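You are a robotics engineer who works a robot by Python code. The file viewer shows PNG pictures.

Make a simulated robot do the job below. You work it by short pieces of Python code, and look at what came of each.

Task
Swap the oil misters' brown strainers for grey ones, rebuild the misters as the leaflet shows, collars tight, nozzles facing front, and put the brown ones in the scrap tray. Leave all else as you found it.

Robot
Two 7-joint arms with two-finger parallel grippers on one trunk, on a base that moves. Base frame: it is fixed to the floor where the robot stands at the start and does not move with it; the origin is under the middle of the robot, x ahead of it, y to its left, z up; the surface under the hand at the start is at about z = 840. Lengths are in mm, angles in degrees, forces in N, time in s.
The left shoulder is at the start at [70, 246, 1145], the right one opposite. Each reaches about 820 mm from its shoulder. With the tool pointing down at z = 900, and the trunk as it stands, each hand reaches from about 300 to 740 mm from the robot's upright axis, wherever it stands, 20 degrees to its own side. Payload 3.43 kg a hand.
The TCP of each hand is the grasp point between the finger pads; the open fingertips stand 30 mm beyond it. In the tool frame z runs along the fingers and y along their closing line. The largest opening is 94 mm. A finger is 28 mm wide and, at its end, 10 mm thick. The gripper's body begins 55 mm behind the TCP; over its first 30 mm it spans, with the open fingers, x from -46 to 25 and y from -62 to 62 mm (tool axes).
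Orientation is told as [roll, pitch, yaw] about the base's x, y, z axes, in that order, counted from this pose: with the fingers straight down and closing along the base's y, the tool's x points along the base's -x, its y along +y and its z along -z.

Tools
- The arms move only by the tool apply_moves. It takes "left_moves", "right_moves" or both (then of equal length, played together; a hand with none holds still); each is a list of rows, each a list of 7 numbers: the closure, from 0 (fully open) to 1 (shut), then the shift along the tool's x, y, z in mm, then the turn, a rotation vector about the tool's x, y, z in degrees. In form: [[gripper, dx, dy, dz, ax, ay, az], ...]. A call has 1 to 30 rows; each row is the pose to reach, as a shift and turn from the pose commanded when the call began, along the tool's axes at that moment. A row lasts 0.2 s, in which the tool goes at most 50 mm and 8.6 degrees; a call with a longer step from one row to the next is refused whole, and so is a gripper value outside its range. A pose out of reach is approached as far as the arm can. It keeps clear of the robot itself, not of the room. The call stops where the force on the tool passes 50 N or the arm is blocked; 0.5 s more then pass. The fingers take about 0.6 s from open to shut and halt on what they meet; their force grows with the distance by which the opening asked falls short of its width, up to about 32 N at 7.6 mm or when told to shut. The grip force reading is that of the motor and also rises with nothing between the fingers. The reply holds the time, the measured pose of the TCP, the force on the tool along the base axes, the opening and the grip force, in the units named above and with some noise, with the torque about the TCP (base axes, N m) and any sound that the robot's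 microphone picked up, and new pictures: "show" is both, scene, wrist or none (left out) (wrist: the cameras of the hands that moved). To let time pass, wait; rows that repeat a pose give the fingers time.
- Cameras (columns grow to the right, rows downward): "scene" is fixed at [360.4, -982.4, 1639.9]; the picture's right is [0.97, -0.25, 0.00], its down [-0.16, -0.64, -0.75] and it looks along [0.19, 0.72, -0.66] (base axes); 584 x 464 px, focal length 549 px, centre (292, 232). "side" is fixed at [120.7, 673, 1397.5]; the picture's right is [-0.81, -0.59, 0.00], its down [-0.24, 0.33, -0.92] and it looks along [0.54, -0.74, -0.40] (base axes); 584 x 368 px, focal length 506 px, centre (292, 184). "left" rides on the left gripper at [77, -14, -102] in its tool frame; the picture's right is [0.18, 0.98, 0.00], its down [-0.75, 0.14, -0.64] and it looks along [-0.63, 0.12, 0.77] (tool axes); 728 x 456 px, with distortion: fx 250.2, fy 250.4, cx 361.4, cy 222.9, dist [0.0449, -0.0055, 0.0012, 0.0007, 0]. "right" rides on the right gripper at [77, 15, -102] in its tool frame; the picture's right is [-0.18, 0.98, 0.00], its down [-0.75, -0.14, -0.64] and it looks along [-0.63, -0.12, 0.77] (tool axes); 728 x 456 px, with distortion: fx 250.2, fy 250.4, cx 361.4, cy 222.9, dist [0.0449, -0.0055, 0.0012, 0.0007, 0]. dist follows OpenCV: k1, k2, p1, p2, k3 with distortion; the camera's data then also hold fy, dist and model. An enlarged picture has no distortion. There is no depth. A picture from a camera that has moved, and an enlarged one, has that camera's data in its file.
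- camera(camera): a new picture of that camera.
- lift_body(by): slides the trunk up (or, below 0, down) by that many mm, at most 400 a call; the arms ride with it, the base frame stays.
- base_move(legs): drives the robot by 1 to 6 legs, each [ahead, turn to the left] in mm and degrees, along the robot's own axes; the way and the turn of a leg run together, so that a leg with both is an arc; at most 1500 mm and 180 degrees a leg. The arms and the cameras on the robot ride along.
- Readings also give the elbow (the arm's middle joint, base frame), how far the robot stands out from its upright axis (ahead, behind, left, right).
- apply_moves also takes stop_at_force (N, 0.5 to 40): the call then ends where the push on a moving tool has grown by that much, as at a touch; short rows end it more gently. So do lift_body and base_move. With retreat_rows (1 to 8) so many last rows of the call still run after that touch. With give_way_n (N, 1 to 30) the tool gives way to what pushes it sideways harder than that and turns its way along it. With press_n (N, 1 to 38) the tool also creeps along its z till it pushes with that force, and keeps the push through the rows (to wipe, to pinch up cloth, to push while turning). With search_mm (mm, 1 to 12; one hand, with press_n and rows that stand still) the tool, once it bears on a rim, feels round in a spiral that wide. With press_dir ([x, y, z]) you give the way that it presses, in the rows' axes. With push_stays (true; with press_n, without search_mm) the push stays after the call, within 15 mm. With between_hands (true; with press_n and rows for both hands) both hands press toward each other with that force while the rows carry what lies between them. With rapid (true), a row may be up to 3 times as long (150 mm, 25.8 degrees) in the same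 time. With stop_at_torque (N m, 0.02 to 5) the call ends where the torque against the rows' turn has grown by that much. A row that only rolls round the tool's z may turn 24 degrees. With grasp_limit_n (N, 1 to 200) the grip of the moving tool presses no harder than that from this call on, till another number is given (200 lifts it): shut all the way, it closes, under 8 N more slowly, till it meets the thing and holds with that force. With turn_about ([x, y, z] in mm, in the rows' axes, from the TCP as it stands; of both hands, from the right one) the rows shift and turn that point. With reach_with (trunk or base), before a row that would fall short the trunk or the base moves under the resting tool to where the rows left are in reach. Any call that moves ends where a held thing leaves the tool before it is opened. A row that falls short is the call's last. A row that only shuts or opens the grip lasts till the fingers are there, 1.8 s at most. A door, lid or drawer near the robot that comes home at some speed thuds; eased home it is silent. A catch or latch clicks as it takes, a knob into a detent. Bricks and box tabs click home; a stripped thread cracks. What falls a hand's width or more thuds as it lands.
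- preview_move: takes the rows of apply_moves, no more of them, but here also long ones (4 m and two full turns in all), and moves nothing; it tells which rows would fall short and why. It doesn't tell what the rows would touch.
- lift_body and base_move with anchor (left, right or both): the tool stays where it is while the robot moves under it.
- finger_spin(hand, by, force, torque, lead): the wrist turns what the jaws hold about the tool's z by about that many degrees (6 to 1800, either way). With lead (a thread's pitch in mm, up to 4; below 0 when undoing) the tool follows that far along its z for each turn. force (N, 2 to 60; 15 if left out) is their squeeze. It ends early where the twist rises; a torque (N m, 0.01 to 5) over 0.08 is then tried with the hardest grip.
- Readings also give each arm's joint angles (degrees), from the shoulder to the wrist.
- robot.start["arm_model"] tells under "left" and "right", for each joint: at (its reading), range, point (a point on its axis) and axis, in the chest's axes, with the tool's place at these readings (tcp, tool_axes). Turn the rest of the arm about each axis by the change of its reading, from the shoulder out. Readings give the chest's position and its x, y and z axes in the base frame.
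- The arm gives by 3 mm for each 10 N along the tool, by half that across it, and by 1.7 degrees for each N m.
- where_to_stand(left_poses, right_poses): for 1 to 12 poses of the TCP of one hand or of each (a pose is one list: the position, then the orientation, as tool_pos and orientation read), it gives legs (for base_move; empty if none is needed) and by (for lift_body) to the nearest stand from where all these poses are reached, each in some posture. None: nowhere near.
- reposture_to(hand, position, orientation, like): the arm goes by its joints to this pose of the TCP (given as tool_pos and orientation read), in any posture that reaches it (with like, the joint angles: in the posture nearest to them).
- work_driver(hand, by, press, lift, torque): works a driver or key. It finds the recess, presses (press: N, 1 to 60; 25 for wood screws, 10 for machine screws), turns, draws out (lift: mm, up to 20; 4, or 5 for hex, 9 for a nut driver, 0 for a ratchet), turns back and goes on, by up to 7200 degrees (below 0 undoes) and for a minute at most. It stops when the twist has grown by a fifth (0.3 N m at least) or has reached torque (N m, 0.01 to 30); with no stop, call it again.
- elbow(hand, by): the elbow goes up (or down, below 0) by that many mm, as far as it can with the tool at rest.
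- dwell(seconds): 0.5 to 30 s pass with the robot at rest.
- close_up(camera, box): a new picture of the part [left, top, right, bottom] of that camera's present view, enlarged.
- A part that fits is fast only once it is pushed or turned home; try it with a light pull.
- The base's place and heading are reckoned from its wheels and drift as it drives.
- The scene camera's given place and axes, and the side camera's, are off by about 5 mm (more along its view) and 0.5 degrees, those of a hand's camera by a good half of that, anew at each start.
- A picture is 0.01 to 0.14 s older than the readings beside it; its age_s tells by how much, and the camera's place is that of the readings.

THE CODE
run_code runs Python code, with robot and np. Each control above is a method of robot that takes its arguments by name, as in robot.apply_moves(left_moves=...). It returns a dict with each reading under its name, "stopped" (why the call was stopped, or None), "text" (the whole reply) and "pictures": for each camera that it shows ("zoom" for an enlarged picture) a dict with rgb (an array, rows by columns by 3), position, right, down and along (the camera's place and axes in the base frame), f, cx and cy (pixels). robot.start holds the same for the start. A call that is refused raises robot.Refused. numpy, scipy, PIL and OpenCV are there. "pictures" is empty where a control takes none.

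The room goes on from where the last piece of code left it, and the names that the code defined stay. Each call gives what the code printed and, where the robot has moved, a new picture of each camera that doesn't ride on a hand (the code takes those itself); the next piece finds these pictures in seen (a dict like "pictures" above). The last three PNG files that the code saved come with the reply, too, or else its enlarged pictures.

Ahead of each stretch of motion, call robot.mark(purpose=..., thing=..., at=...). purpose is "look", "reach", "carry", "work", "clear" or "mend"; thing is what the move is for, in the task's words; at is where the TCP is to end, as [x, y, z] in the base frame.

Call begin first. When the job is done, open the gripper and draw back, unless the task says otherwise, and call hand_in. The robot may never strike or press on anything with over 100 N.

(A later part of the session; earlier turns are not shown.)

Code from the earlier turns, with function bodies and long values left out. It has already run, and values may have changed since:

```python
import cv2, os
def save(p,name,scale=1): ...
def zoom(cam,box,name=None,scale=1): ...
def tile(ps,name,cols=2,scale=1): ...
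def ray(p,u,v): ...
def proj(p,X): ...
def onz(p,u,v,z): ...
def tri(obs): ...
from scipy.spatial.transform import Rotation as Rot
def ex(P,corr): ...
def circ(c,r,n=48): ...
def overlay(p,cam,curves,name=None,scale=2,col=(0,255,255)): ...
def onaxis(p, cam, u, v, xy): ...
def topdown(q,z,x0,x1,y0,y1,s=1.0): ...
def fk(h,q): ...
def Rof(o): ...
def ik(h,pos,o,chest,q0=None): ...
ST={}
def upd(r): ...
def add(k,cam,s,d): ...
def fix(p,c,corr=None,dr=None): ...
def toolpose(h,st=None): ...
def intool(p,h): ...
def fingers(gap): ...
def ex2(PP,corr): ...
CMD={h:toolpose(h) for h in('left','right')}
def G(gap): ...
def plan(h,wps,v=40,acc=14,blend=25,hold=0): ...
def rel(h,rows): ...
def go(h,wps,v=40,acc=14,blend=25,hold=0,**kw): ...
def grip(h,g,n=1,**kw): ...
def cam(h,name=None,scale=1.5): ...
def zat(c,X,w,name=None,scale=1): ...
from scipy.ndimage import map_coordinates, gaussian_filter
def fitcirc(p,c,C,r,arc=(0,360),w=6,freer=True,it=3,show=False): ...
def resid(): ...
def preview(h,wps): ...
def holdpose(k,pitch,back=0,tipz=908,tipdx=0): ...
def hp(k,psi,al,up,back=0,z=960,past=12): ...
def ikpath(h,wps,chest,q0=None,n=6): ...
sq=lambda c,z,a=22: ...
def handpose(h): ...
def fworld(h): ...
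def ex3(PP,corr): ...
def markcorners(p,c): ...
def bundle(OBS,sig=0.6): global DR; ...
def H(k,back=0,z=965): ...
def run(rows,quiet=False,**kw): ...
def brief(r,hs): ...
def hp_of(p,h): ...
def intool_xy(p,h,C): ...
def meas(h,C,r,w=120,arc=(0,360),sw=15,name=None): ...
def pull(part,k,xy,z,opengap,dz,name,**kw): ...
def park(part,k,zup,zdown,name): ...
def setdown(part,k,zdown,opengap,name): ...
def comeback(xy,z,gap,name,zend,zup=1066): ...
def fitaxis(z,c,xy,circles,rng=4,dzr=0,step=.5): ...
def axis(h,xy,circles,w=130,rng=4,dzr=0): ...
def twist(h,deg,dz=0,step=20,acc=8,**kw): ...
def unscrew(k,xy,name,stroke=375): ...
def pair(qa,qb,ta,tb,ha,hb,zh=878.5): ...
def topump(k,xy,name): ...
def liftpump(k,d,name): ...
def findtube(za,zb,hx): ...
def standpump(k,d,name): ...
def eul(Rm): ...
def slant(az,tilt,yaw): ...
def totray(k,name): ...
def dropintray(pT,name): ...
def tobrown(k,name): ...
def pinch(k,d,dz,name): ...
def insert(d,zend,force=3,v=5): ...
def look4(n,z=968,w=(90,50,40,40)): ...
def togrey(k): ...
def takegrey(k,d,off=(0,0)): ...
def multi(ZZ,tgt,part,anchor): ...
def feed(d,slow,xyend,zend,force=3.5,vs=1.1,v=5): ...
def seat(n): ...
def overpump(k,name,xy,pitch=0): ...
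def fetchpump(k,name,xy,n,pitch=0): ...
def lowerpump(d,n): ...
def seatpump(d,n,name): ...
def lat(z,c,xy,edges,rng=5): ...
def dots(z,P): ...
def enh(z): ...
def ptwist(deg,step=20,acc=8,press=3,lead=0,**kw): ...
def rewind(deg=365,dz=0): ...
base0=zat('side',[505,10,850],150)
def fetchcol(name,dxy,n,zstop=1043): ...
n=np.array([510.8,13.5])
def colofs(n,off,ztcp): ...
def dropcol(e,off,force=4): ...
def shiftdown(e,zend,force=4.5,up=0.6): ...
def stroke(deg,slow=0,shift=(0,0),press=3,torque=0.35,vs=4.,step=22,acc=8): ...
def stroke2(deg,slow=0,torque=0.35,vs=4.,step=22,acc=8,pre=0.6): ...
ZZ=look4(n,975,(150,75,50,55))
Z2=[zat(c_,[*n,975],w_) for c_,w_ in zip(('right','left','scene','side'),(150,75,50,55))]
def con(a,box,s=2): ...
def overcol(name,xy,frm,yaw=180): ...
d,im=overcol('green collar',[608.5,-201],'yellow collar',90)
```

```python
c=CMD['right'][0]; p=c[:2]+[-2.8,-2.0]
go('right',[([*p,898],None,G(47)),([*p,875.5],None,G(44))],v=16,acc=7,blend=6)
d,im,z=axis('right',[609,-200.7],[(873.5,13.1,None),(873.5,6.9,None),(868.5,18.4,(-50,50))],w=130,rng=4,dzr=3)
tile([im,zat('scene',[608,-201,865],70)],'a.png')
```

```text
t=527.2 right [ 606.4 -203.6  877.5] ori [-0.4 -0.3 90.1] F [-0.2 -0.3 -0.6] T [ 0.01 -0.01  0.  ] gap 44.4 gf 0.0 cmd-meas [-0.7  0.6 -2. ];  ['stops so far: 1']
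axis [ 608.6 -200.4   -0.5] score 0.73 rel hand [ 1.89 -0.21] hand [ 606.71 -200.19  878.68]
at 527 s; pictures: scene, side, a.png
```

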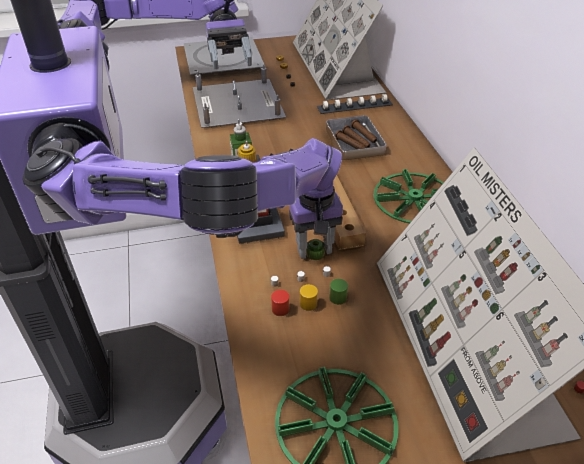

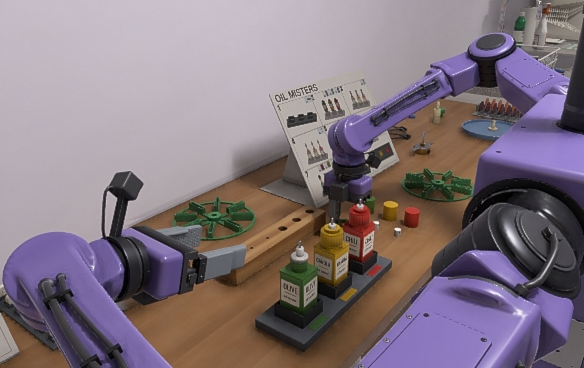

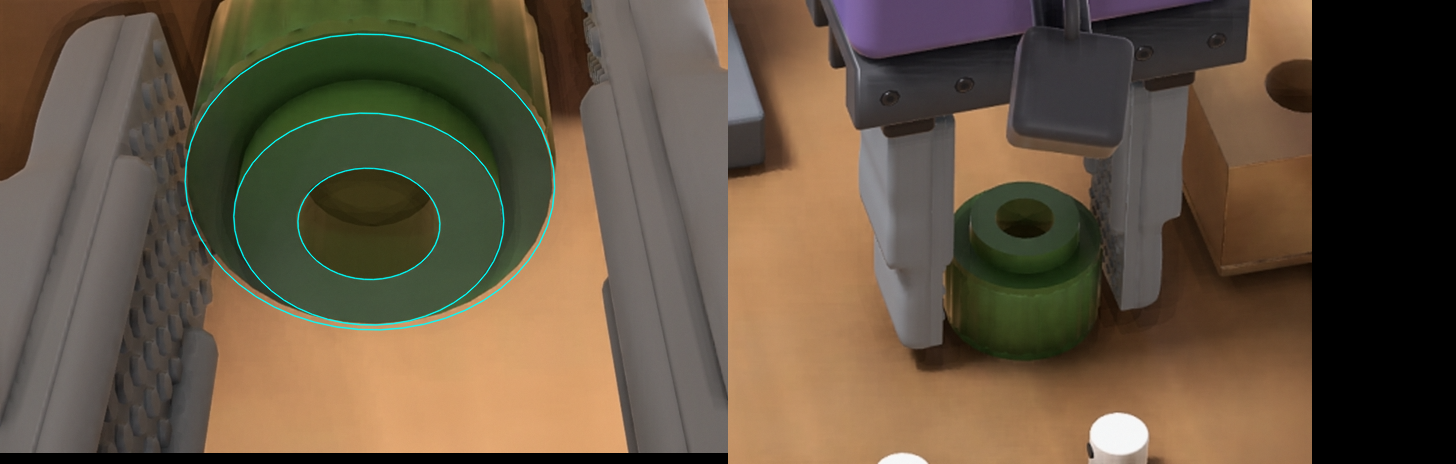

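```python
grip('right',1.0,grasp_limit_n=200)
off=ST['right_tool_pos'][2]-842
n=np.array([514.3,107.8]); c=CMD['right'][0].copy()
wps=[([c[0],c[1],930],[0,0,90]),([c[0]-4,c[1]+12,1066],[0,0,150]),([*n,1066],[0,0,270]),([*n,1040],[0,0,288])]
rows=plan('right',wps,v=42,acc=10,blend=[25,28,12])
Rm=rows[-1][1]; rows=rows[:-1]+[(np.array([*n,z]),Rm,1.) for z in (1038,1032,1026,1021,1017,1014,1012,1011.3)]
robot.mark(purpose='carry',thing='green collar',at=[*n,996])
print(len(rows)); r=run({'right':rows}); print(ST['right_joint angles'])
def lookcol():
    Z=[zat('right',[*n,1002],70),zat('left',[*n,978],80),zat('scene',[*n,978],45),zat('side',[*n,978],55)]
    tile([enh(z) for z in Z],'a.png'); return Z
ZZ=lookcol()
```

```text
t=527.8 right [ 606.8 -203.3  877.3] ori [-0.4 -0.3 90.1] F [-0.1  0.1  0.3] T [-0.01  0.02  0.04] gap 36.9 gf 32.2 cmd-meas [-1.1  0.3 -1.8];  ['left_mean force: [0.03, 0.02, -0.02]', 'right_mean force: [0.09, 0.19, 0.2]', 'stops so far: 1']
38
t=536.0 right [ 513.1  106.7 1013.8] ori [  0.3   0.2 -72. ] F [-0.6 -0.1  0.5] T [-0.01  0.    0.01] gap 36.9 gf 32.1 cmd-meas [ 1.2  1.1 -2.5];  ['stops so far: 1']
[94.3, 2.0, 95.9, 91.7, -46.3, -117.7, -158.3]
at 536 s; pictures: scene, side, a.png
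```

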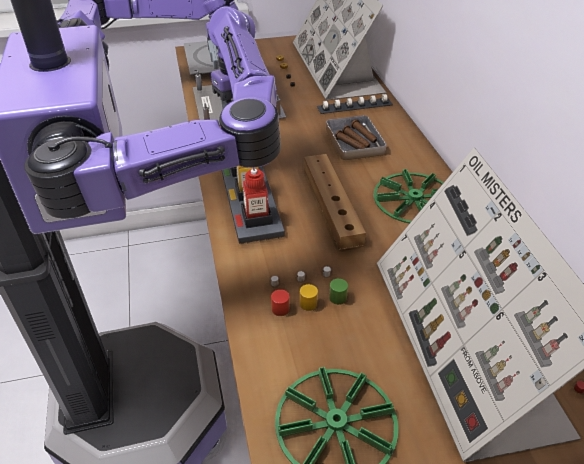

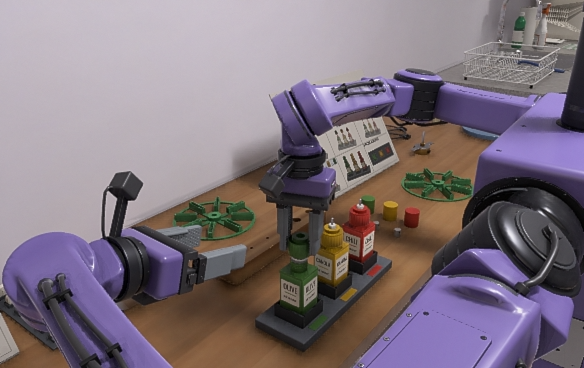

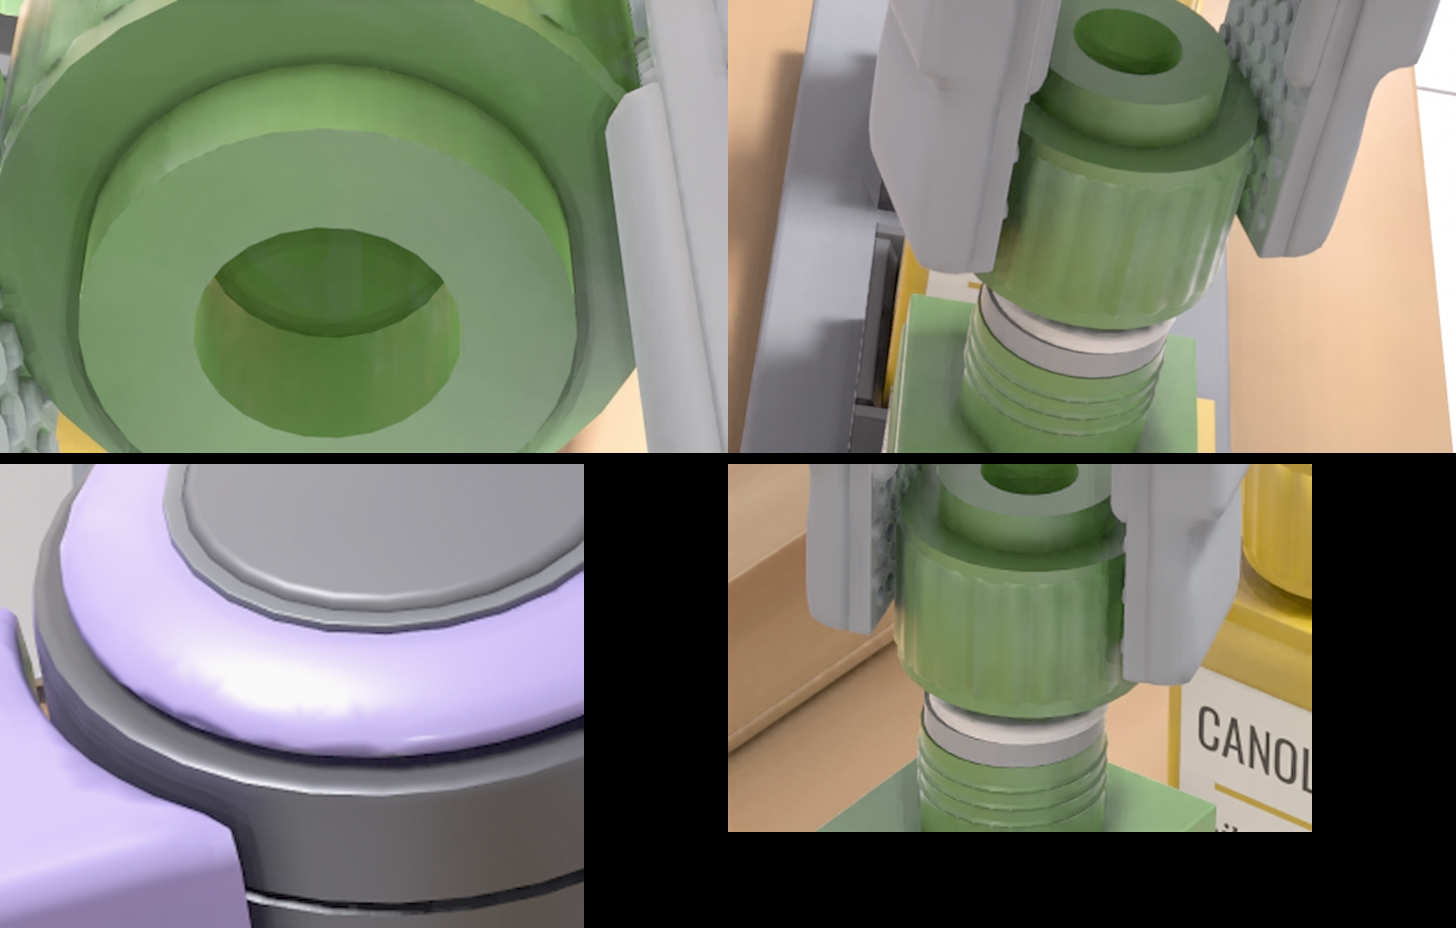

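```python
c,Rm=CMD['right']
r=run({'right':[(c+p,Rm,1.) for p in ([0.1,1.2,-0.5],[0.2,2.2,-1.3],[0.2,2.2,-2.0])]},stop_at_force=4)
ZZ=lookcol()
```

```text
t=537.1 right [ 513.6  108.8 1009.9] ori [  0.3   0.2 -72. ] F [ 0.   0.4 -0.5] T [ 0.01 -0.01  0.  ] gap 36.9 gf 31.9 cmd-meas [ 0.9  1.2 -0.6];  ['stops so far: 1']
at 537 s; pictures: scene, side, a.png
```

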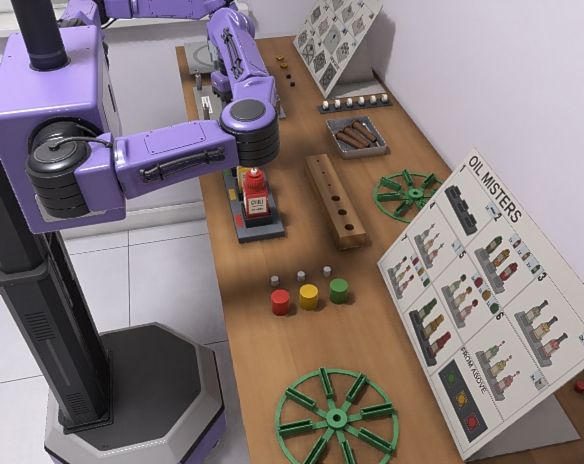

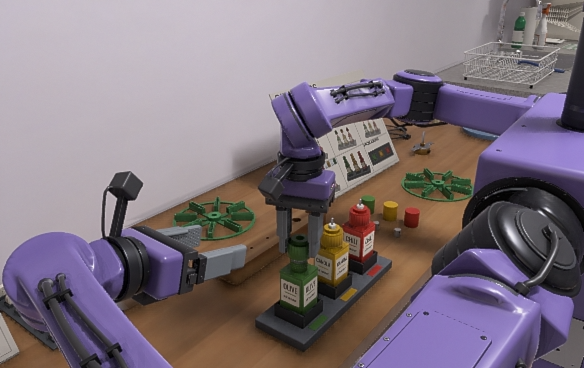

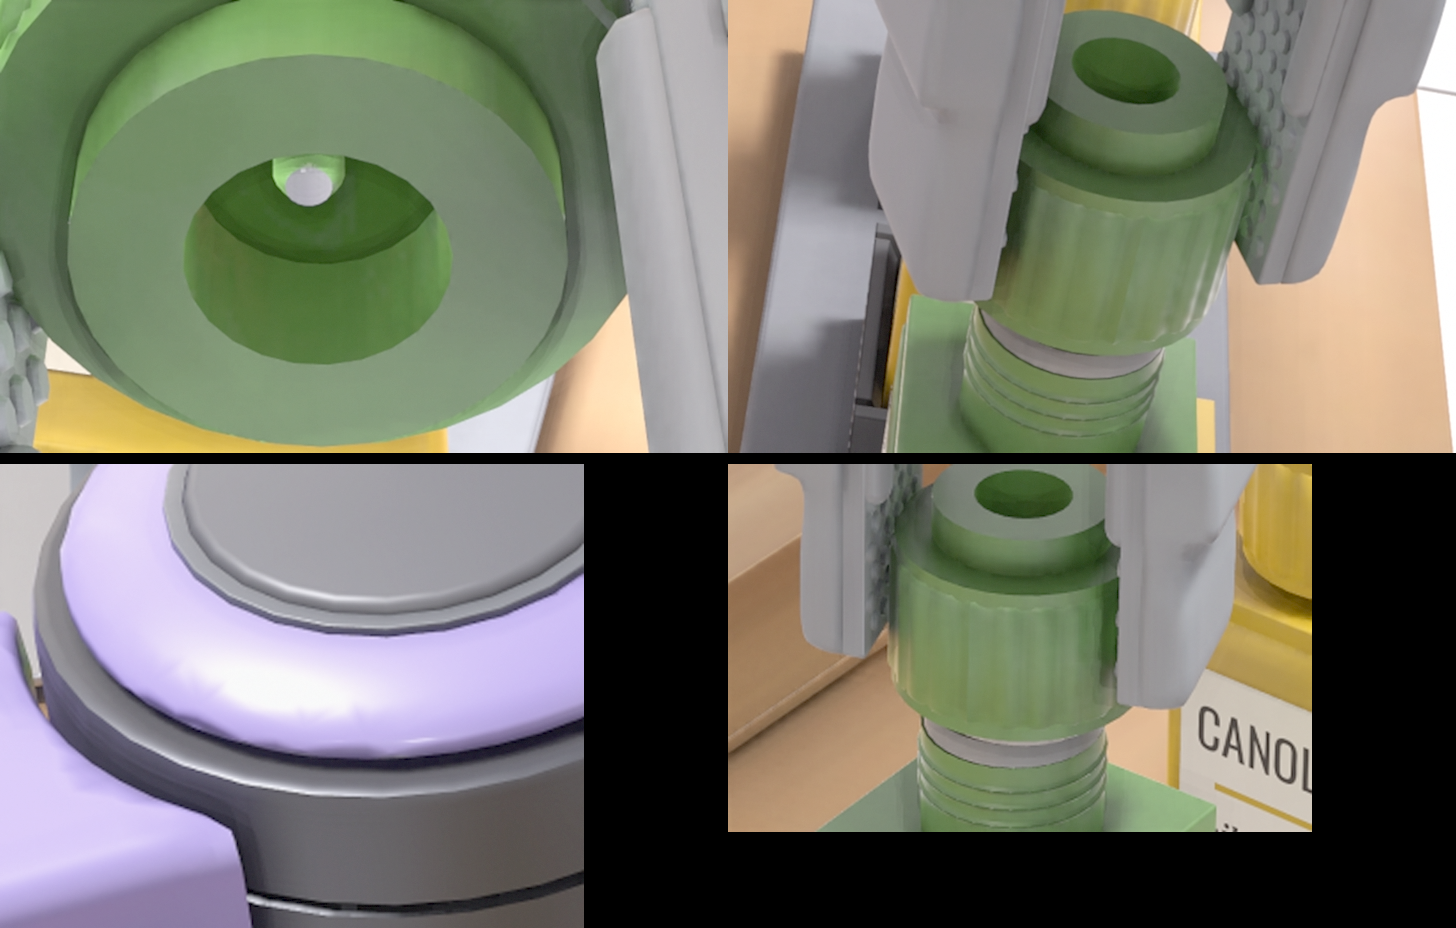

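```python
c,Rm=CMD['right']; e=np.array([-0.2,1.2,0])
P=[c+e*.6+[0,0,0.2],c+e+[0,0,0.2],c+e+[0,0,-.3]]
z=-.3
while c[2]+z>990: z-=1.2 if z>-7 else 2; P.append(c+e+[0,0,z])
r=run({'right':[(p,Rm,1.) for p in P]},stop_at_force=4.5); print(ST['right_tool_pos'][2]-off-2)
ZZ=lookcol()
```

```text
t=540.5 right [513.  110.3 997.7] ori [  0.3   0.1 -72. ] F [0.6 0.7 0.5] T [-0.09  0.06 -0.01] gap 36.9 gf 31.5 cmd-meas [ 1.3  0.9 -0. ];  ['stops so far: 1', "stopped in row 15 (right hand): the force on the tool changed by as much as was asked; the commanded pose now lies on the row's line, as far along as "]
960.4000000000001
at 540 s; pictures: scene, side, a.png
```

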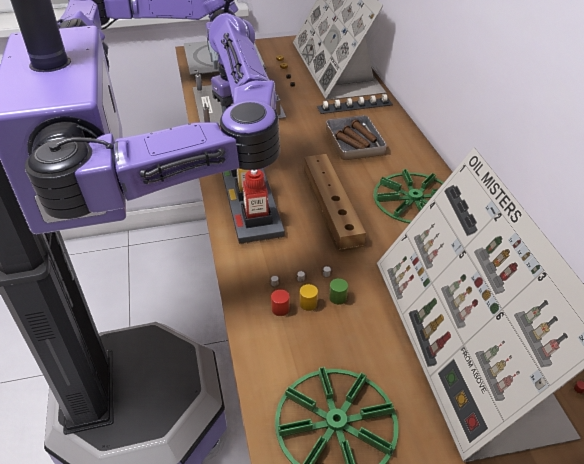

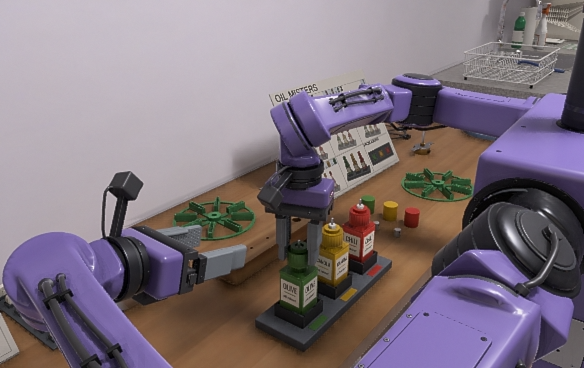

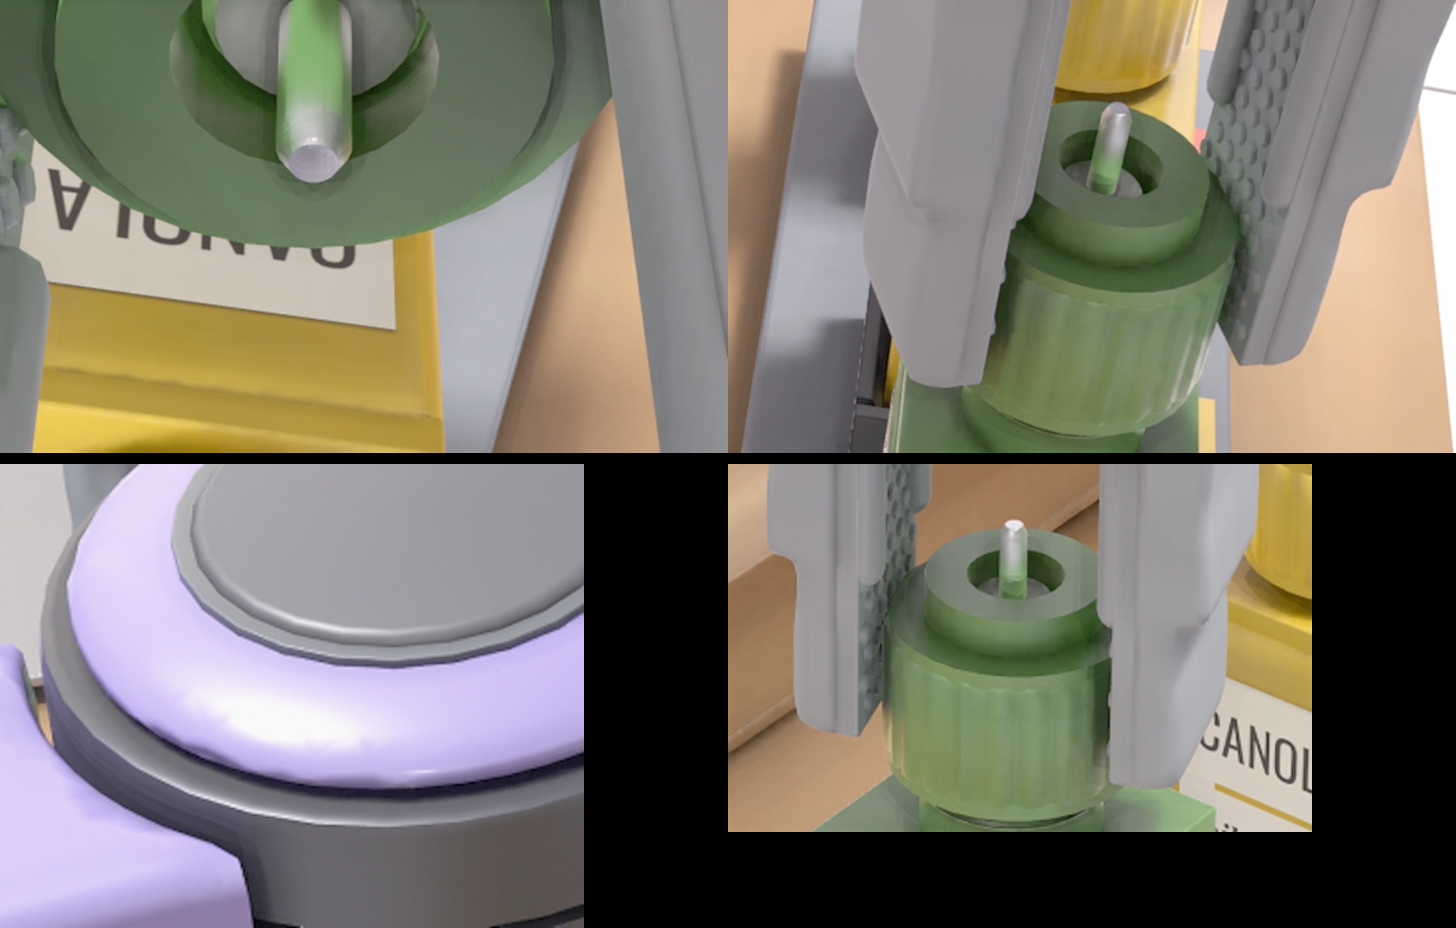

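```python
def stroke2(deg,slow=0,torque=0.35,vs=4.,step=22,acc=8,pre=0.6,shift=(0,0)):
    h='right'; p0,Rm0=CMD[h]; A=[];a=0;v=0
    while a<deg-1e-6:
        rem=deg-slow-a; v=min(step,v+acc if A else 5)
        v=min(v,max(vs if slow else 4,np.sqrt(max(0,2*9*rem)+(vs**2 if slow else 0))*.85)); a=min(deg,a+v); A.append(a)
    assert len(A)<=30,len(A)
    s=Rm0.T@np.array([*shift,0.])
    r=upd(robot.apply_moves(right_moves=[[1.,s[0],s[1],pre+a/120,0,0,a] for a in A],stop_at_torque=torque))
    m,Mm=toolpose(h); t=-deg
    if r['stopped']:
        import re
        e=np.degrees(Rot.from_matrix(Mm@Rm0.T).as_rotvec()[2]); k=int(re.search(r'row (\d+)',r['stopped']).group(1)); a=-A[min(k,len(A))-1]
        t=e+360*np.round((a-e)/360)
    CMD[h]=(p0+[*shift,t/120-pre],Rot.from_euler('z',t,degrees=True).as_matrix()@Rm0)
    if r['stopped']: CMD[h]=(np.array([*CMD[h][0][:2],m[2]]),CMD[h][1])
    brief(r,[h]); print('   rows',len(A),'turned %.0f'%t,ST['right_joint angles'])
    return r,-t
print(robot.preview_move(right_moves=[[1,0,0,0,0,0,a] for a in np.arange(8,369,20)])['text'])
robot.mark(purpose='work',thing='green collar',at=[513.6,110,987])
r,a1=stroke2(368,pre=1.0,shift=(-0.6,-1.2))
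ZZ=look4(n,975,(150,85,50,55))
```

```text
every row is in reach
t=544.8 right [511.7 109.6 995.1] ori [  0.4   0.  -80.3] F [-0.3  0.3  5. ] T [-0.09  0.14  0.02] gap 36.9 gf 32.3 cmd-meas [ 2.   0.4 -1.5];  ['stops so far: 1']
   rows 19 turned -368 [142.3, -14.4, 51.9, 91.6, -7.9, -65.8, 163.3]
at 545 s; pictures: scene, side, a.png
```

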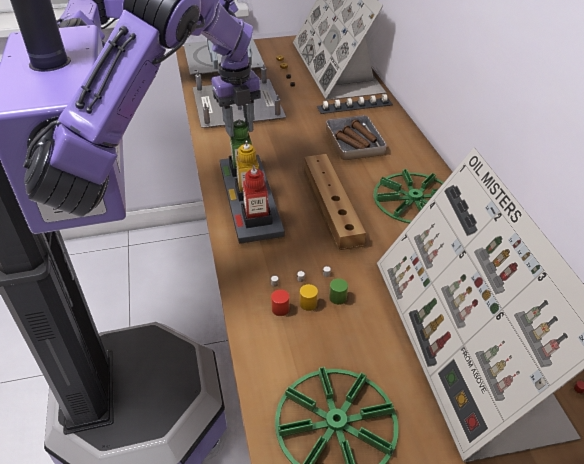

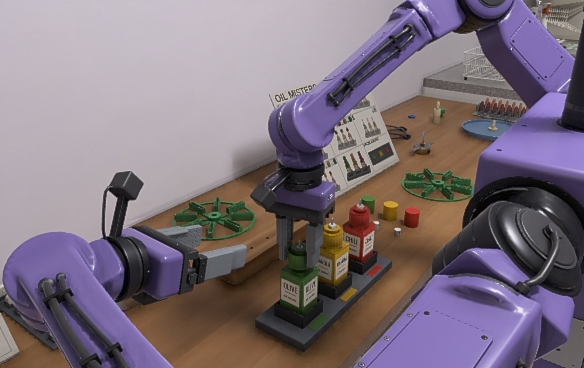

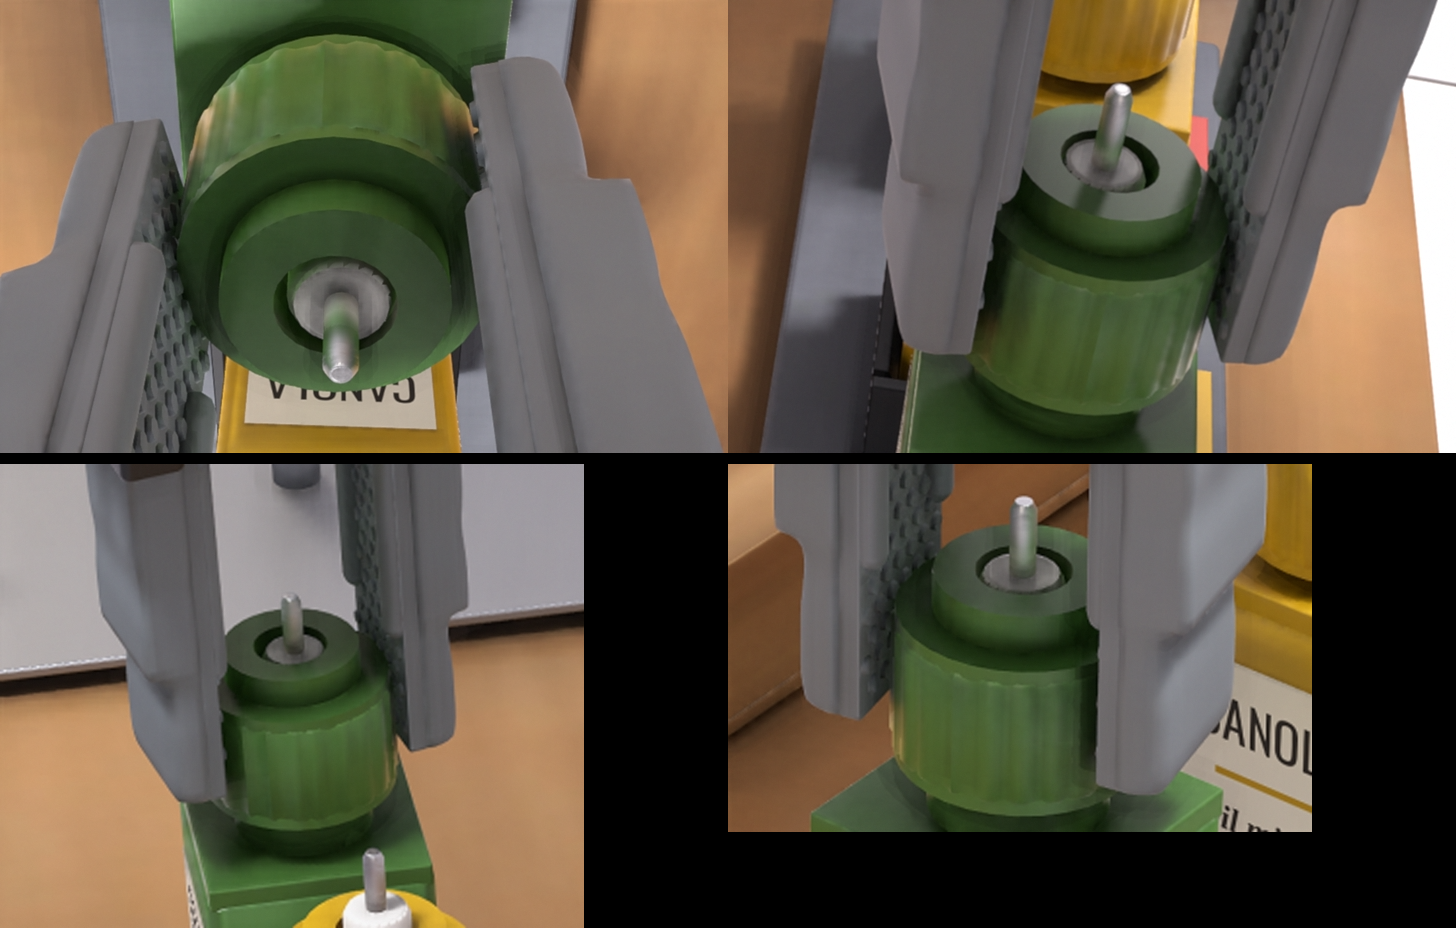

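```python
rewind(375,0)
r,a2=stroke2(375,pre=0.3); assert not r['stopped']
rewind(378,0)
r,a3=stroke2(380,slow=45,torque=0.48,vs=4.,pre=0.3); print(a1+a2+a3,r['stopped'],r.get('heard'))
ZZ=look4(n,975,(150,85,50,55))
```

```text
t=549.8 right [512.9 109.6 994.1] ori [  0.8   0.1 -64.5] F [-0.5  0.6 -0.6] T [-0.03 -0.01  0.  ] gap 48.1 gf 0.0 cmd-meas [ 0.8  0.4 -0.5];  ['stops so far: 1']
   turned 375 joints [73.2, -2.5, 111.0, 92.1, -50.7, -144.2, -150.4]
t=555.0 right [513.7 109.4 990.2] ori [  0.4  -0.1 -80. ] F [-0.3 -0.5  4. ] T [-0.07  0.08  0.  ] gap 36.8 gf 32.0 cmd-meas [-0.   0.6  0. ];  ['stops so far: 1']
   rows 19 turned -375 [141.0, -14.1, 52.3, 91.6, -9.8, -65.8, 164.3]
t=559.6 right [513.1 108.7 989.8] ori [  0.5  -0.1 -61.4] F [ 0.  -0.3  0.5] T [-0.04  0.02  0.01] gap 47.7 gf 0.0 cmd-meas [0.6 1.3 0.4];  ['stops so far: 1']
   turned 378 joints [72.4, -2.8, 111.0, 91.9, -51.1, -144.9, -153.2]
t=565.7 right [512.4 108.6 986.7] ori [  0.3  -0.1 -55.6] F [-0.8 -0.5  0.6] T [-0.04 -0.02 -0.01] gap 36.7 gf 31.7 cmd-meas [1.3 1.4 0. ];  ['stops so far: 1', 'stopped in row 23 (right hand): the torque grew by the amount asked; the commanded pose is now the measured one']
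   rows 28 turned -354 [137.8, -12.2, 54.3, 91.7, -14.5, -67.2, 143.4]
1096.5997544536287 stopped in row 23 (right hand): the torque grew by the amount asked; the commanded pose is now the measured one None
at 566 s; pictures: scene, side, a.png
```

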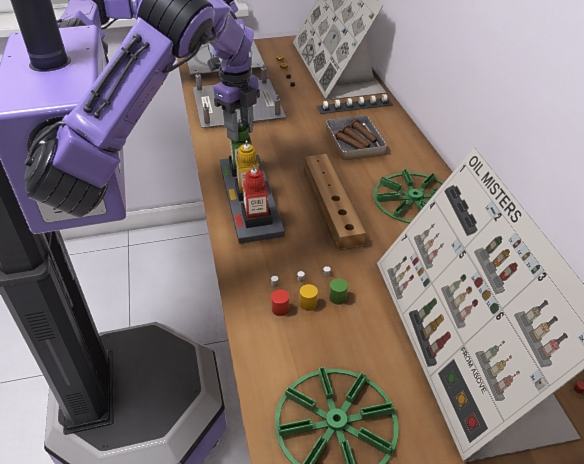

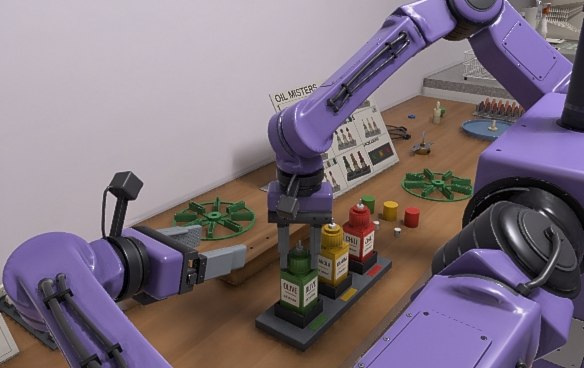

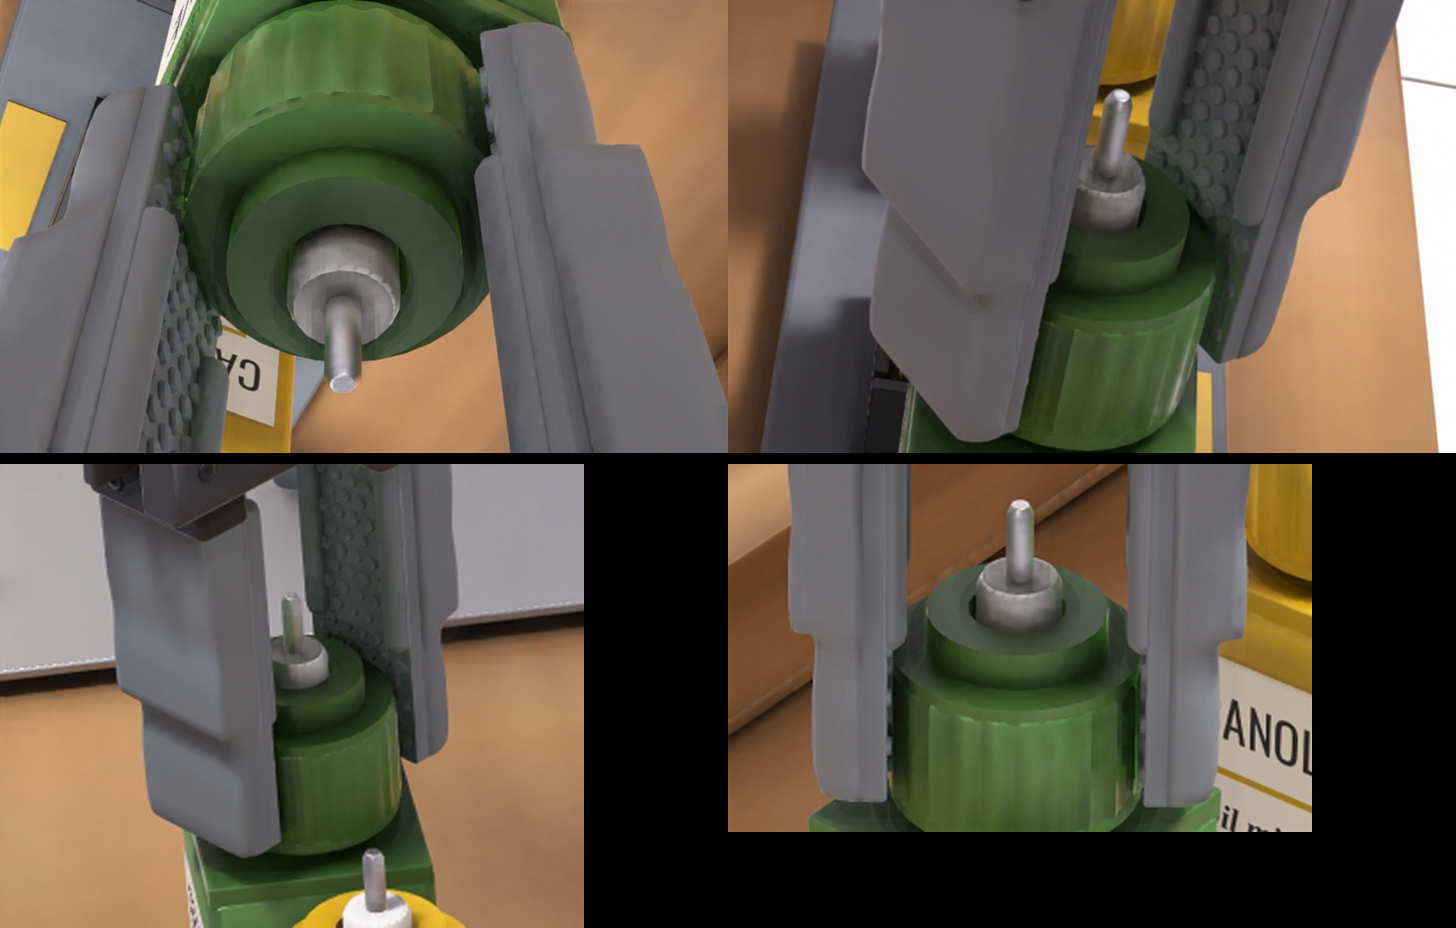

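```python
robot.mark(purpose='clear',thing='green collar',at=[*CMD['right'][0][:2],1046])
grip('right',G(48),quiet=True)
c=CMD['right'][0]; xy=np.array([505.3,-263.5])
robot.mark(purpose='reach',thing='red nozzle',at=[*xy,874.5])
wps=[([c[0],c[1],1052],[0,0,-54],G(48)),([xy[0],xy[1]+25,1052],[0,0,-34],G(28)),([*xy,960],[0,0,-30],G(26)),([*xy,900],[0,0,-30])]
go('right',wps,v=42,acc=11,blend=[18,40,10])
NZ=[(858.5,6.8,None),(842,7,(-70,70))]
d,im,z=axis('right',xy,NZ,w=80,rng=5,dzr=3)
tile([im,zat('scene',[*xy,855],50),zat('side',[*xy,855],50),zat('left',[511,15,975],200)],'a.png')
```

```text
t=570.3 right [ 508.2 -265.9  899.2] ori [  0.3  -0.1 -29.6] F [ 0.6  0.1 -0.1] T [-0.01 -0.02  0.  ] gap 26.4 gf 0.0 cmd-meas [-2.9  2.4  0.8];  ['stops so far: 1']
axis [ 505.5 -263.1    0.5] score 1.05 rel hand [-2.07  3.08] hand [ 507.57 -266.18  900.54]
at 570 s; pictures: scene, side, a.png
```

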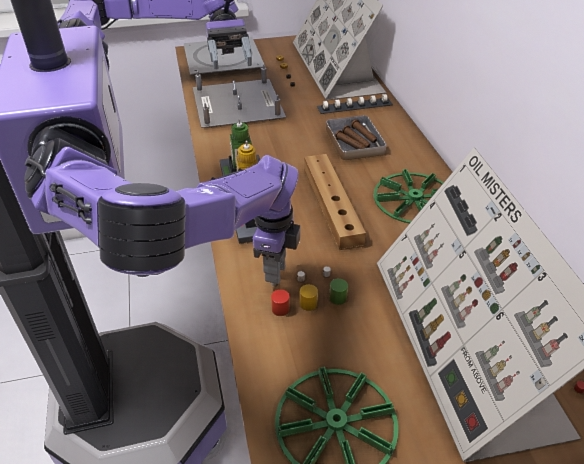

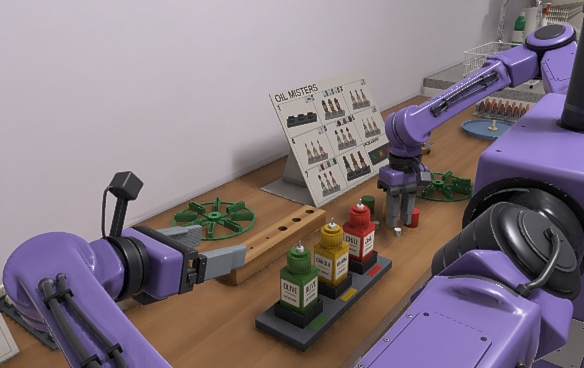

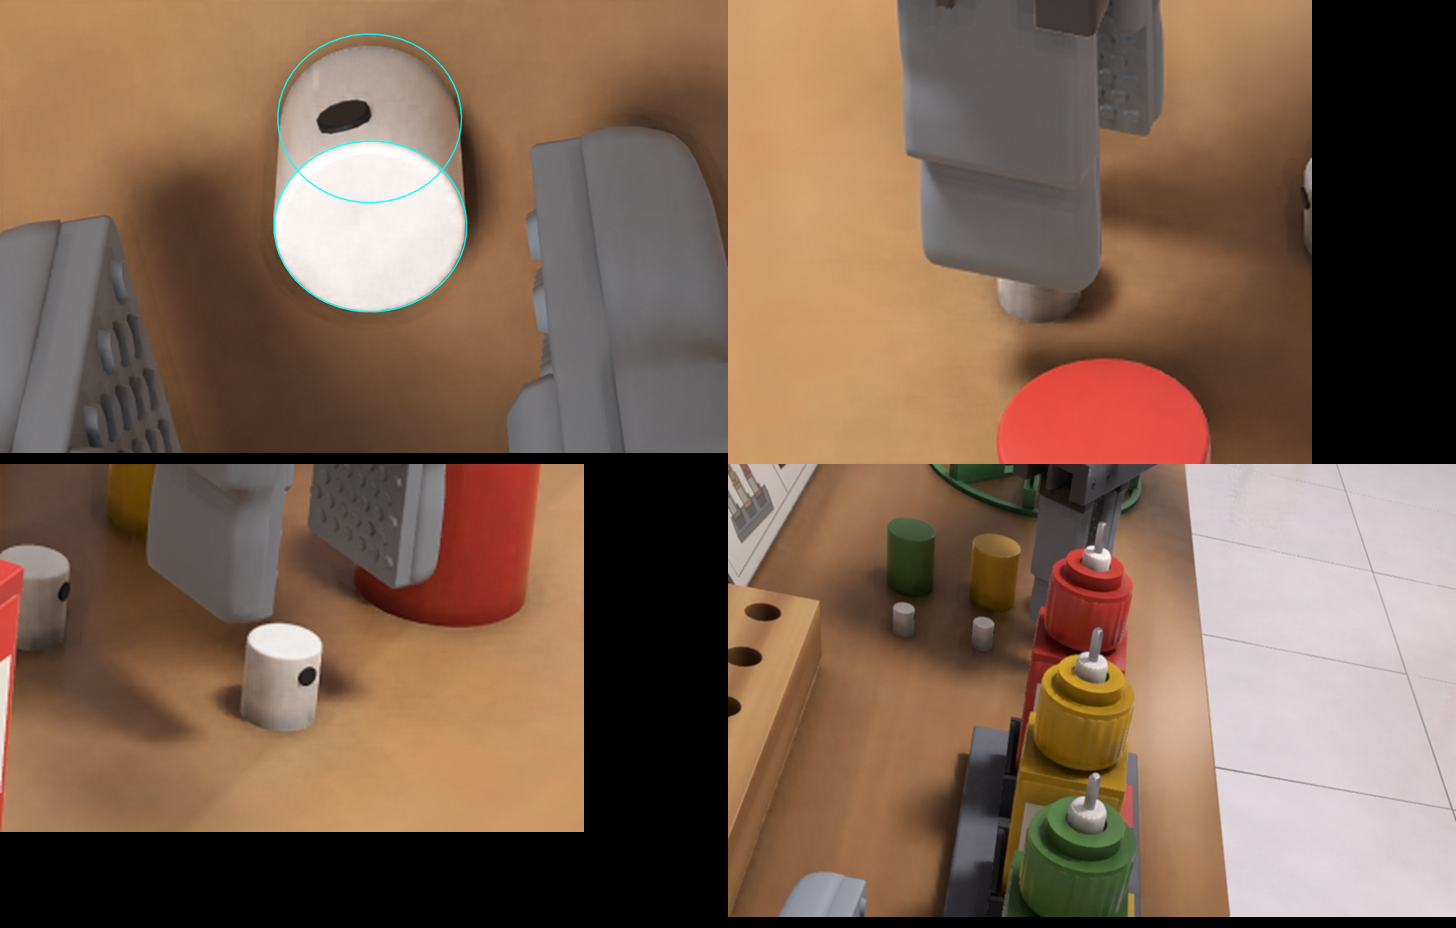

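```python
def holeyaw(z,cam_,xy,px,r=7.1):
    q=fix(z,cam_); o,dr=ray(q,*px); a=dr[:2]@dr[:2]; w=o[:2]-np.array(xy); b=2*w@dr[:2]; cc=w@w-r*r
    t=(-b-np.sqrt(max(b*b-4*a*cc,0)))/(2*a); P=o+t*dr; v=P[:2]-xy
    return np.degrees(np.arctan2(-v[1],-v[0])),P[2]
hy,hz=holeyaw(z,'right',np.array([505.5,-263.1]),(344,116)); print('hole yaw',hy,hz)
c=CMD['right'][0]; p=c[:2]+d*.55
go('right',[([*p,890],[0,0,hy]),([*p,874.5],None,G(22))],v=12,acc=6,blend=5)
d2,im,z=axis('right',[505.5,-263.1],[(858.5,6.8,None)],w=80,rng=4,dzr=2)
tile([im,zat('side',[*xy,855],50)],'a.png')
```

```text
hole yaw -25.467575653860827 855.4603935995883
t=572.1 right [ 506.7 -264.   872.9] ori [  0.3   0.  -25.2] F [ 0.4  0.  -0.1] T [-0.01  0.02  0.01] gap 22.9 gf 0.1 cmd-meas [-2.5  2.2  1.6];  ['stops so far: 1']
axis [ 505.4 -263.4   -0.5] score 1.19 rel hand [-1.26  1.24] hand [ 506.66 -264.64  873.33]
at 572 s; pictures: scene, side, a.png
```

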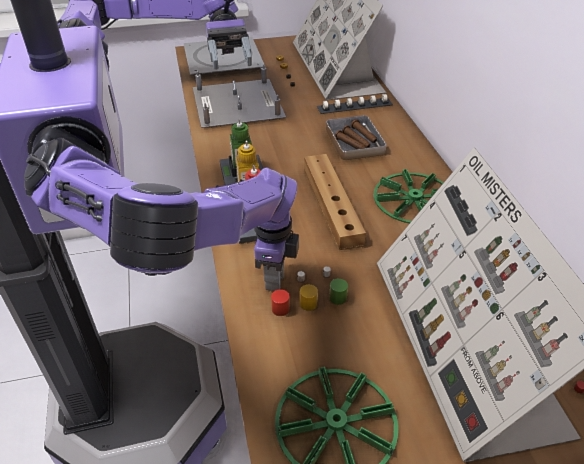

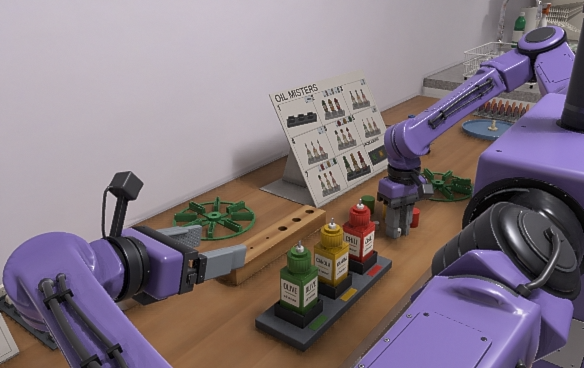

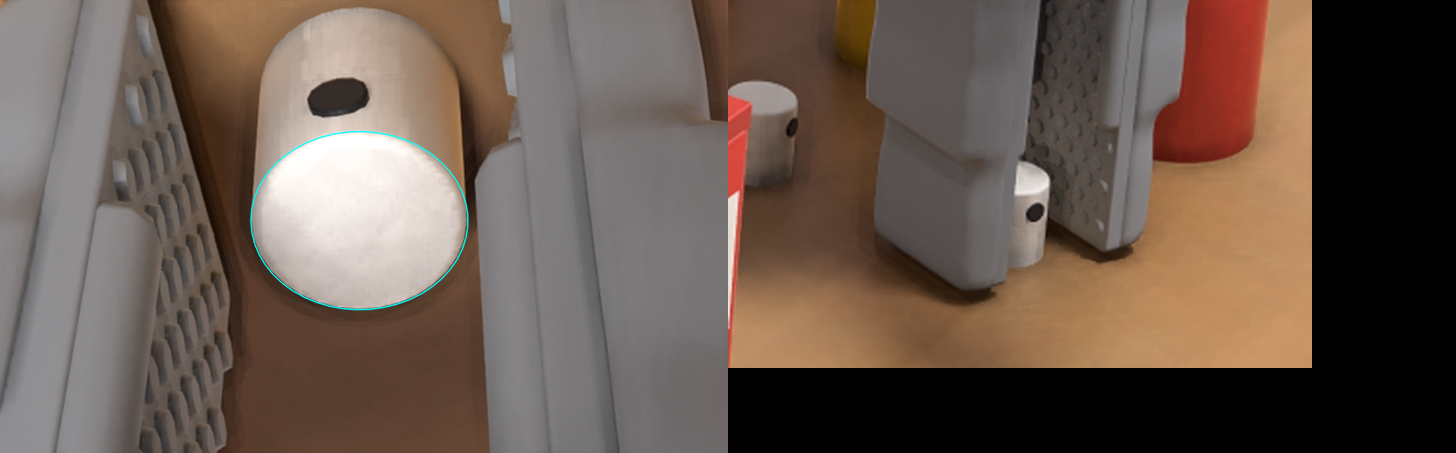

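```python
def carrynoz(name,n,zs=1040,yaw=-1.5):
    grip('right',1.0,grasp_limit_n=12)
    off=ST['right_tool_pos'][2]-842; c=CMD['right'][0].copy()
    robot.mark(purpose='carry',thing=name,at=[*n,1024])
    rows=plan('right',[([c[0],c[1],920],),([c[0],c[1]+25,1062],[0,0,yaw]),([*n,1062],),([*n,zs+6],)],v=42,acc=10,blend=[20,35,10])
    Rm=rows[-1][1]; rows+=[(np.array([*n,zs+z]),Rm,1.) for z in (3.5,1.5,0)]
    run({'right':rows}); return off
def looknoz(n,z=1004):
    Z=[zat('right',[*n,z],80),zat('left',[*n,z],60 if n[1]<50 else 70),zat('scene',[*n,z],36),zat('side',[*n,z],36)]
    tile(Z,'a.png'); return Z
n=np.array([509.6,-80.])
off=carrynoz('red nozzle',n+[1.5,0]); print(off)
ZZ=looknoz(n)
```

```text
t=573.5 right [ 507.2 -263.7  873.2] ori [  0.3   0.  -25.2] F [ 0.   0.1 -0.2] T [ 0.03 -0.01 -0.02] gap 13.3 gf 9.2 cmd-meas [-3.   1.9  1.3];  ['left_mean force: [-0.02, -0.08, 0.14]', 'right_mean force: [-0.17, -0.07, 0.19]', 'stops so far: 1']
t=577.9 right [ 511.4  -81.9 1039. ] ori [ 0.  -0.1 -1.1] F [0.6 0.2 0.4] T [ 0.02 -0.01  0.03] gap 13.2 gf 9.2 cmd-meas [-0.3  1.9  1. ];  ['stops so far: 1']
31.200000000000045
at 578 s; pictures: scene, side, a.png
```

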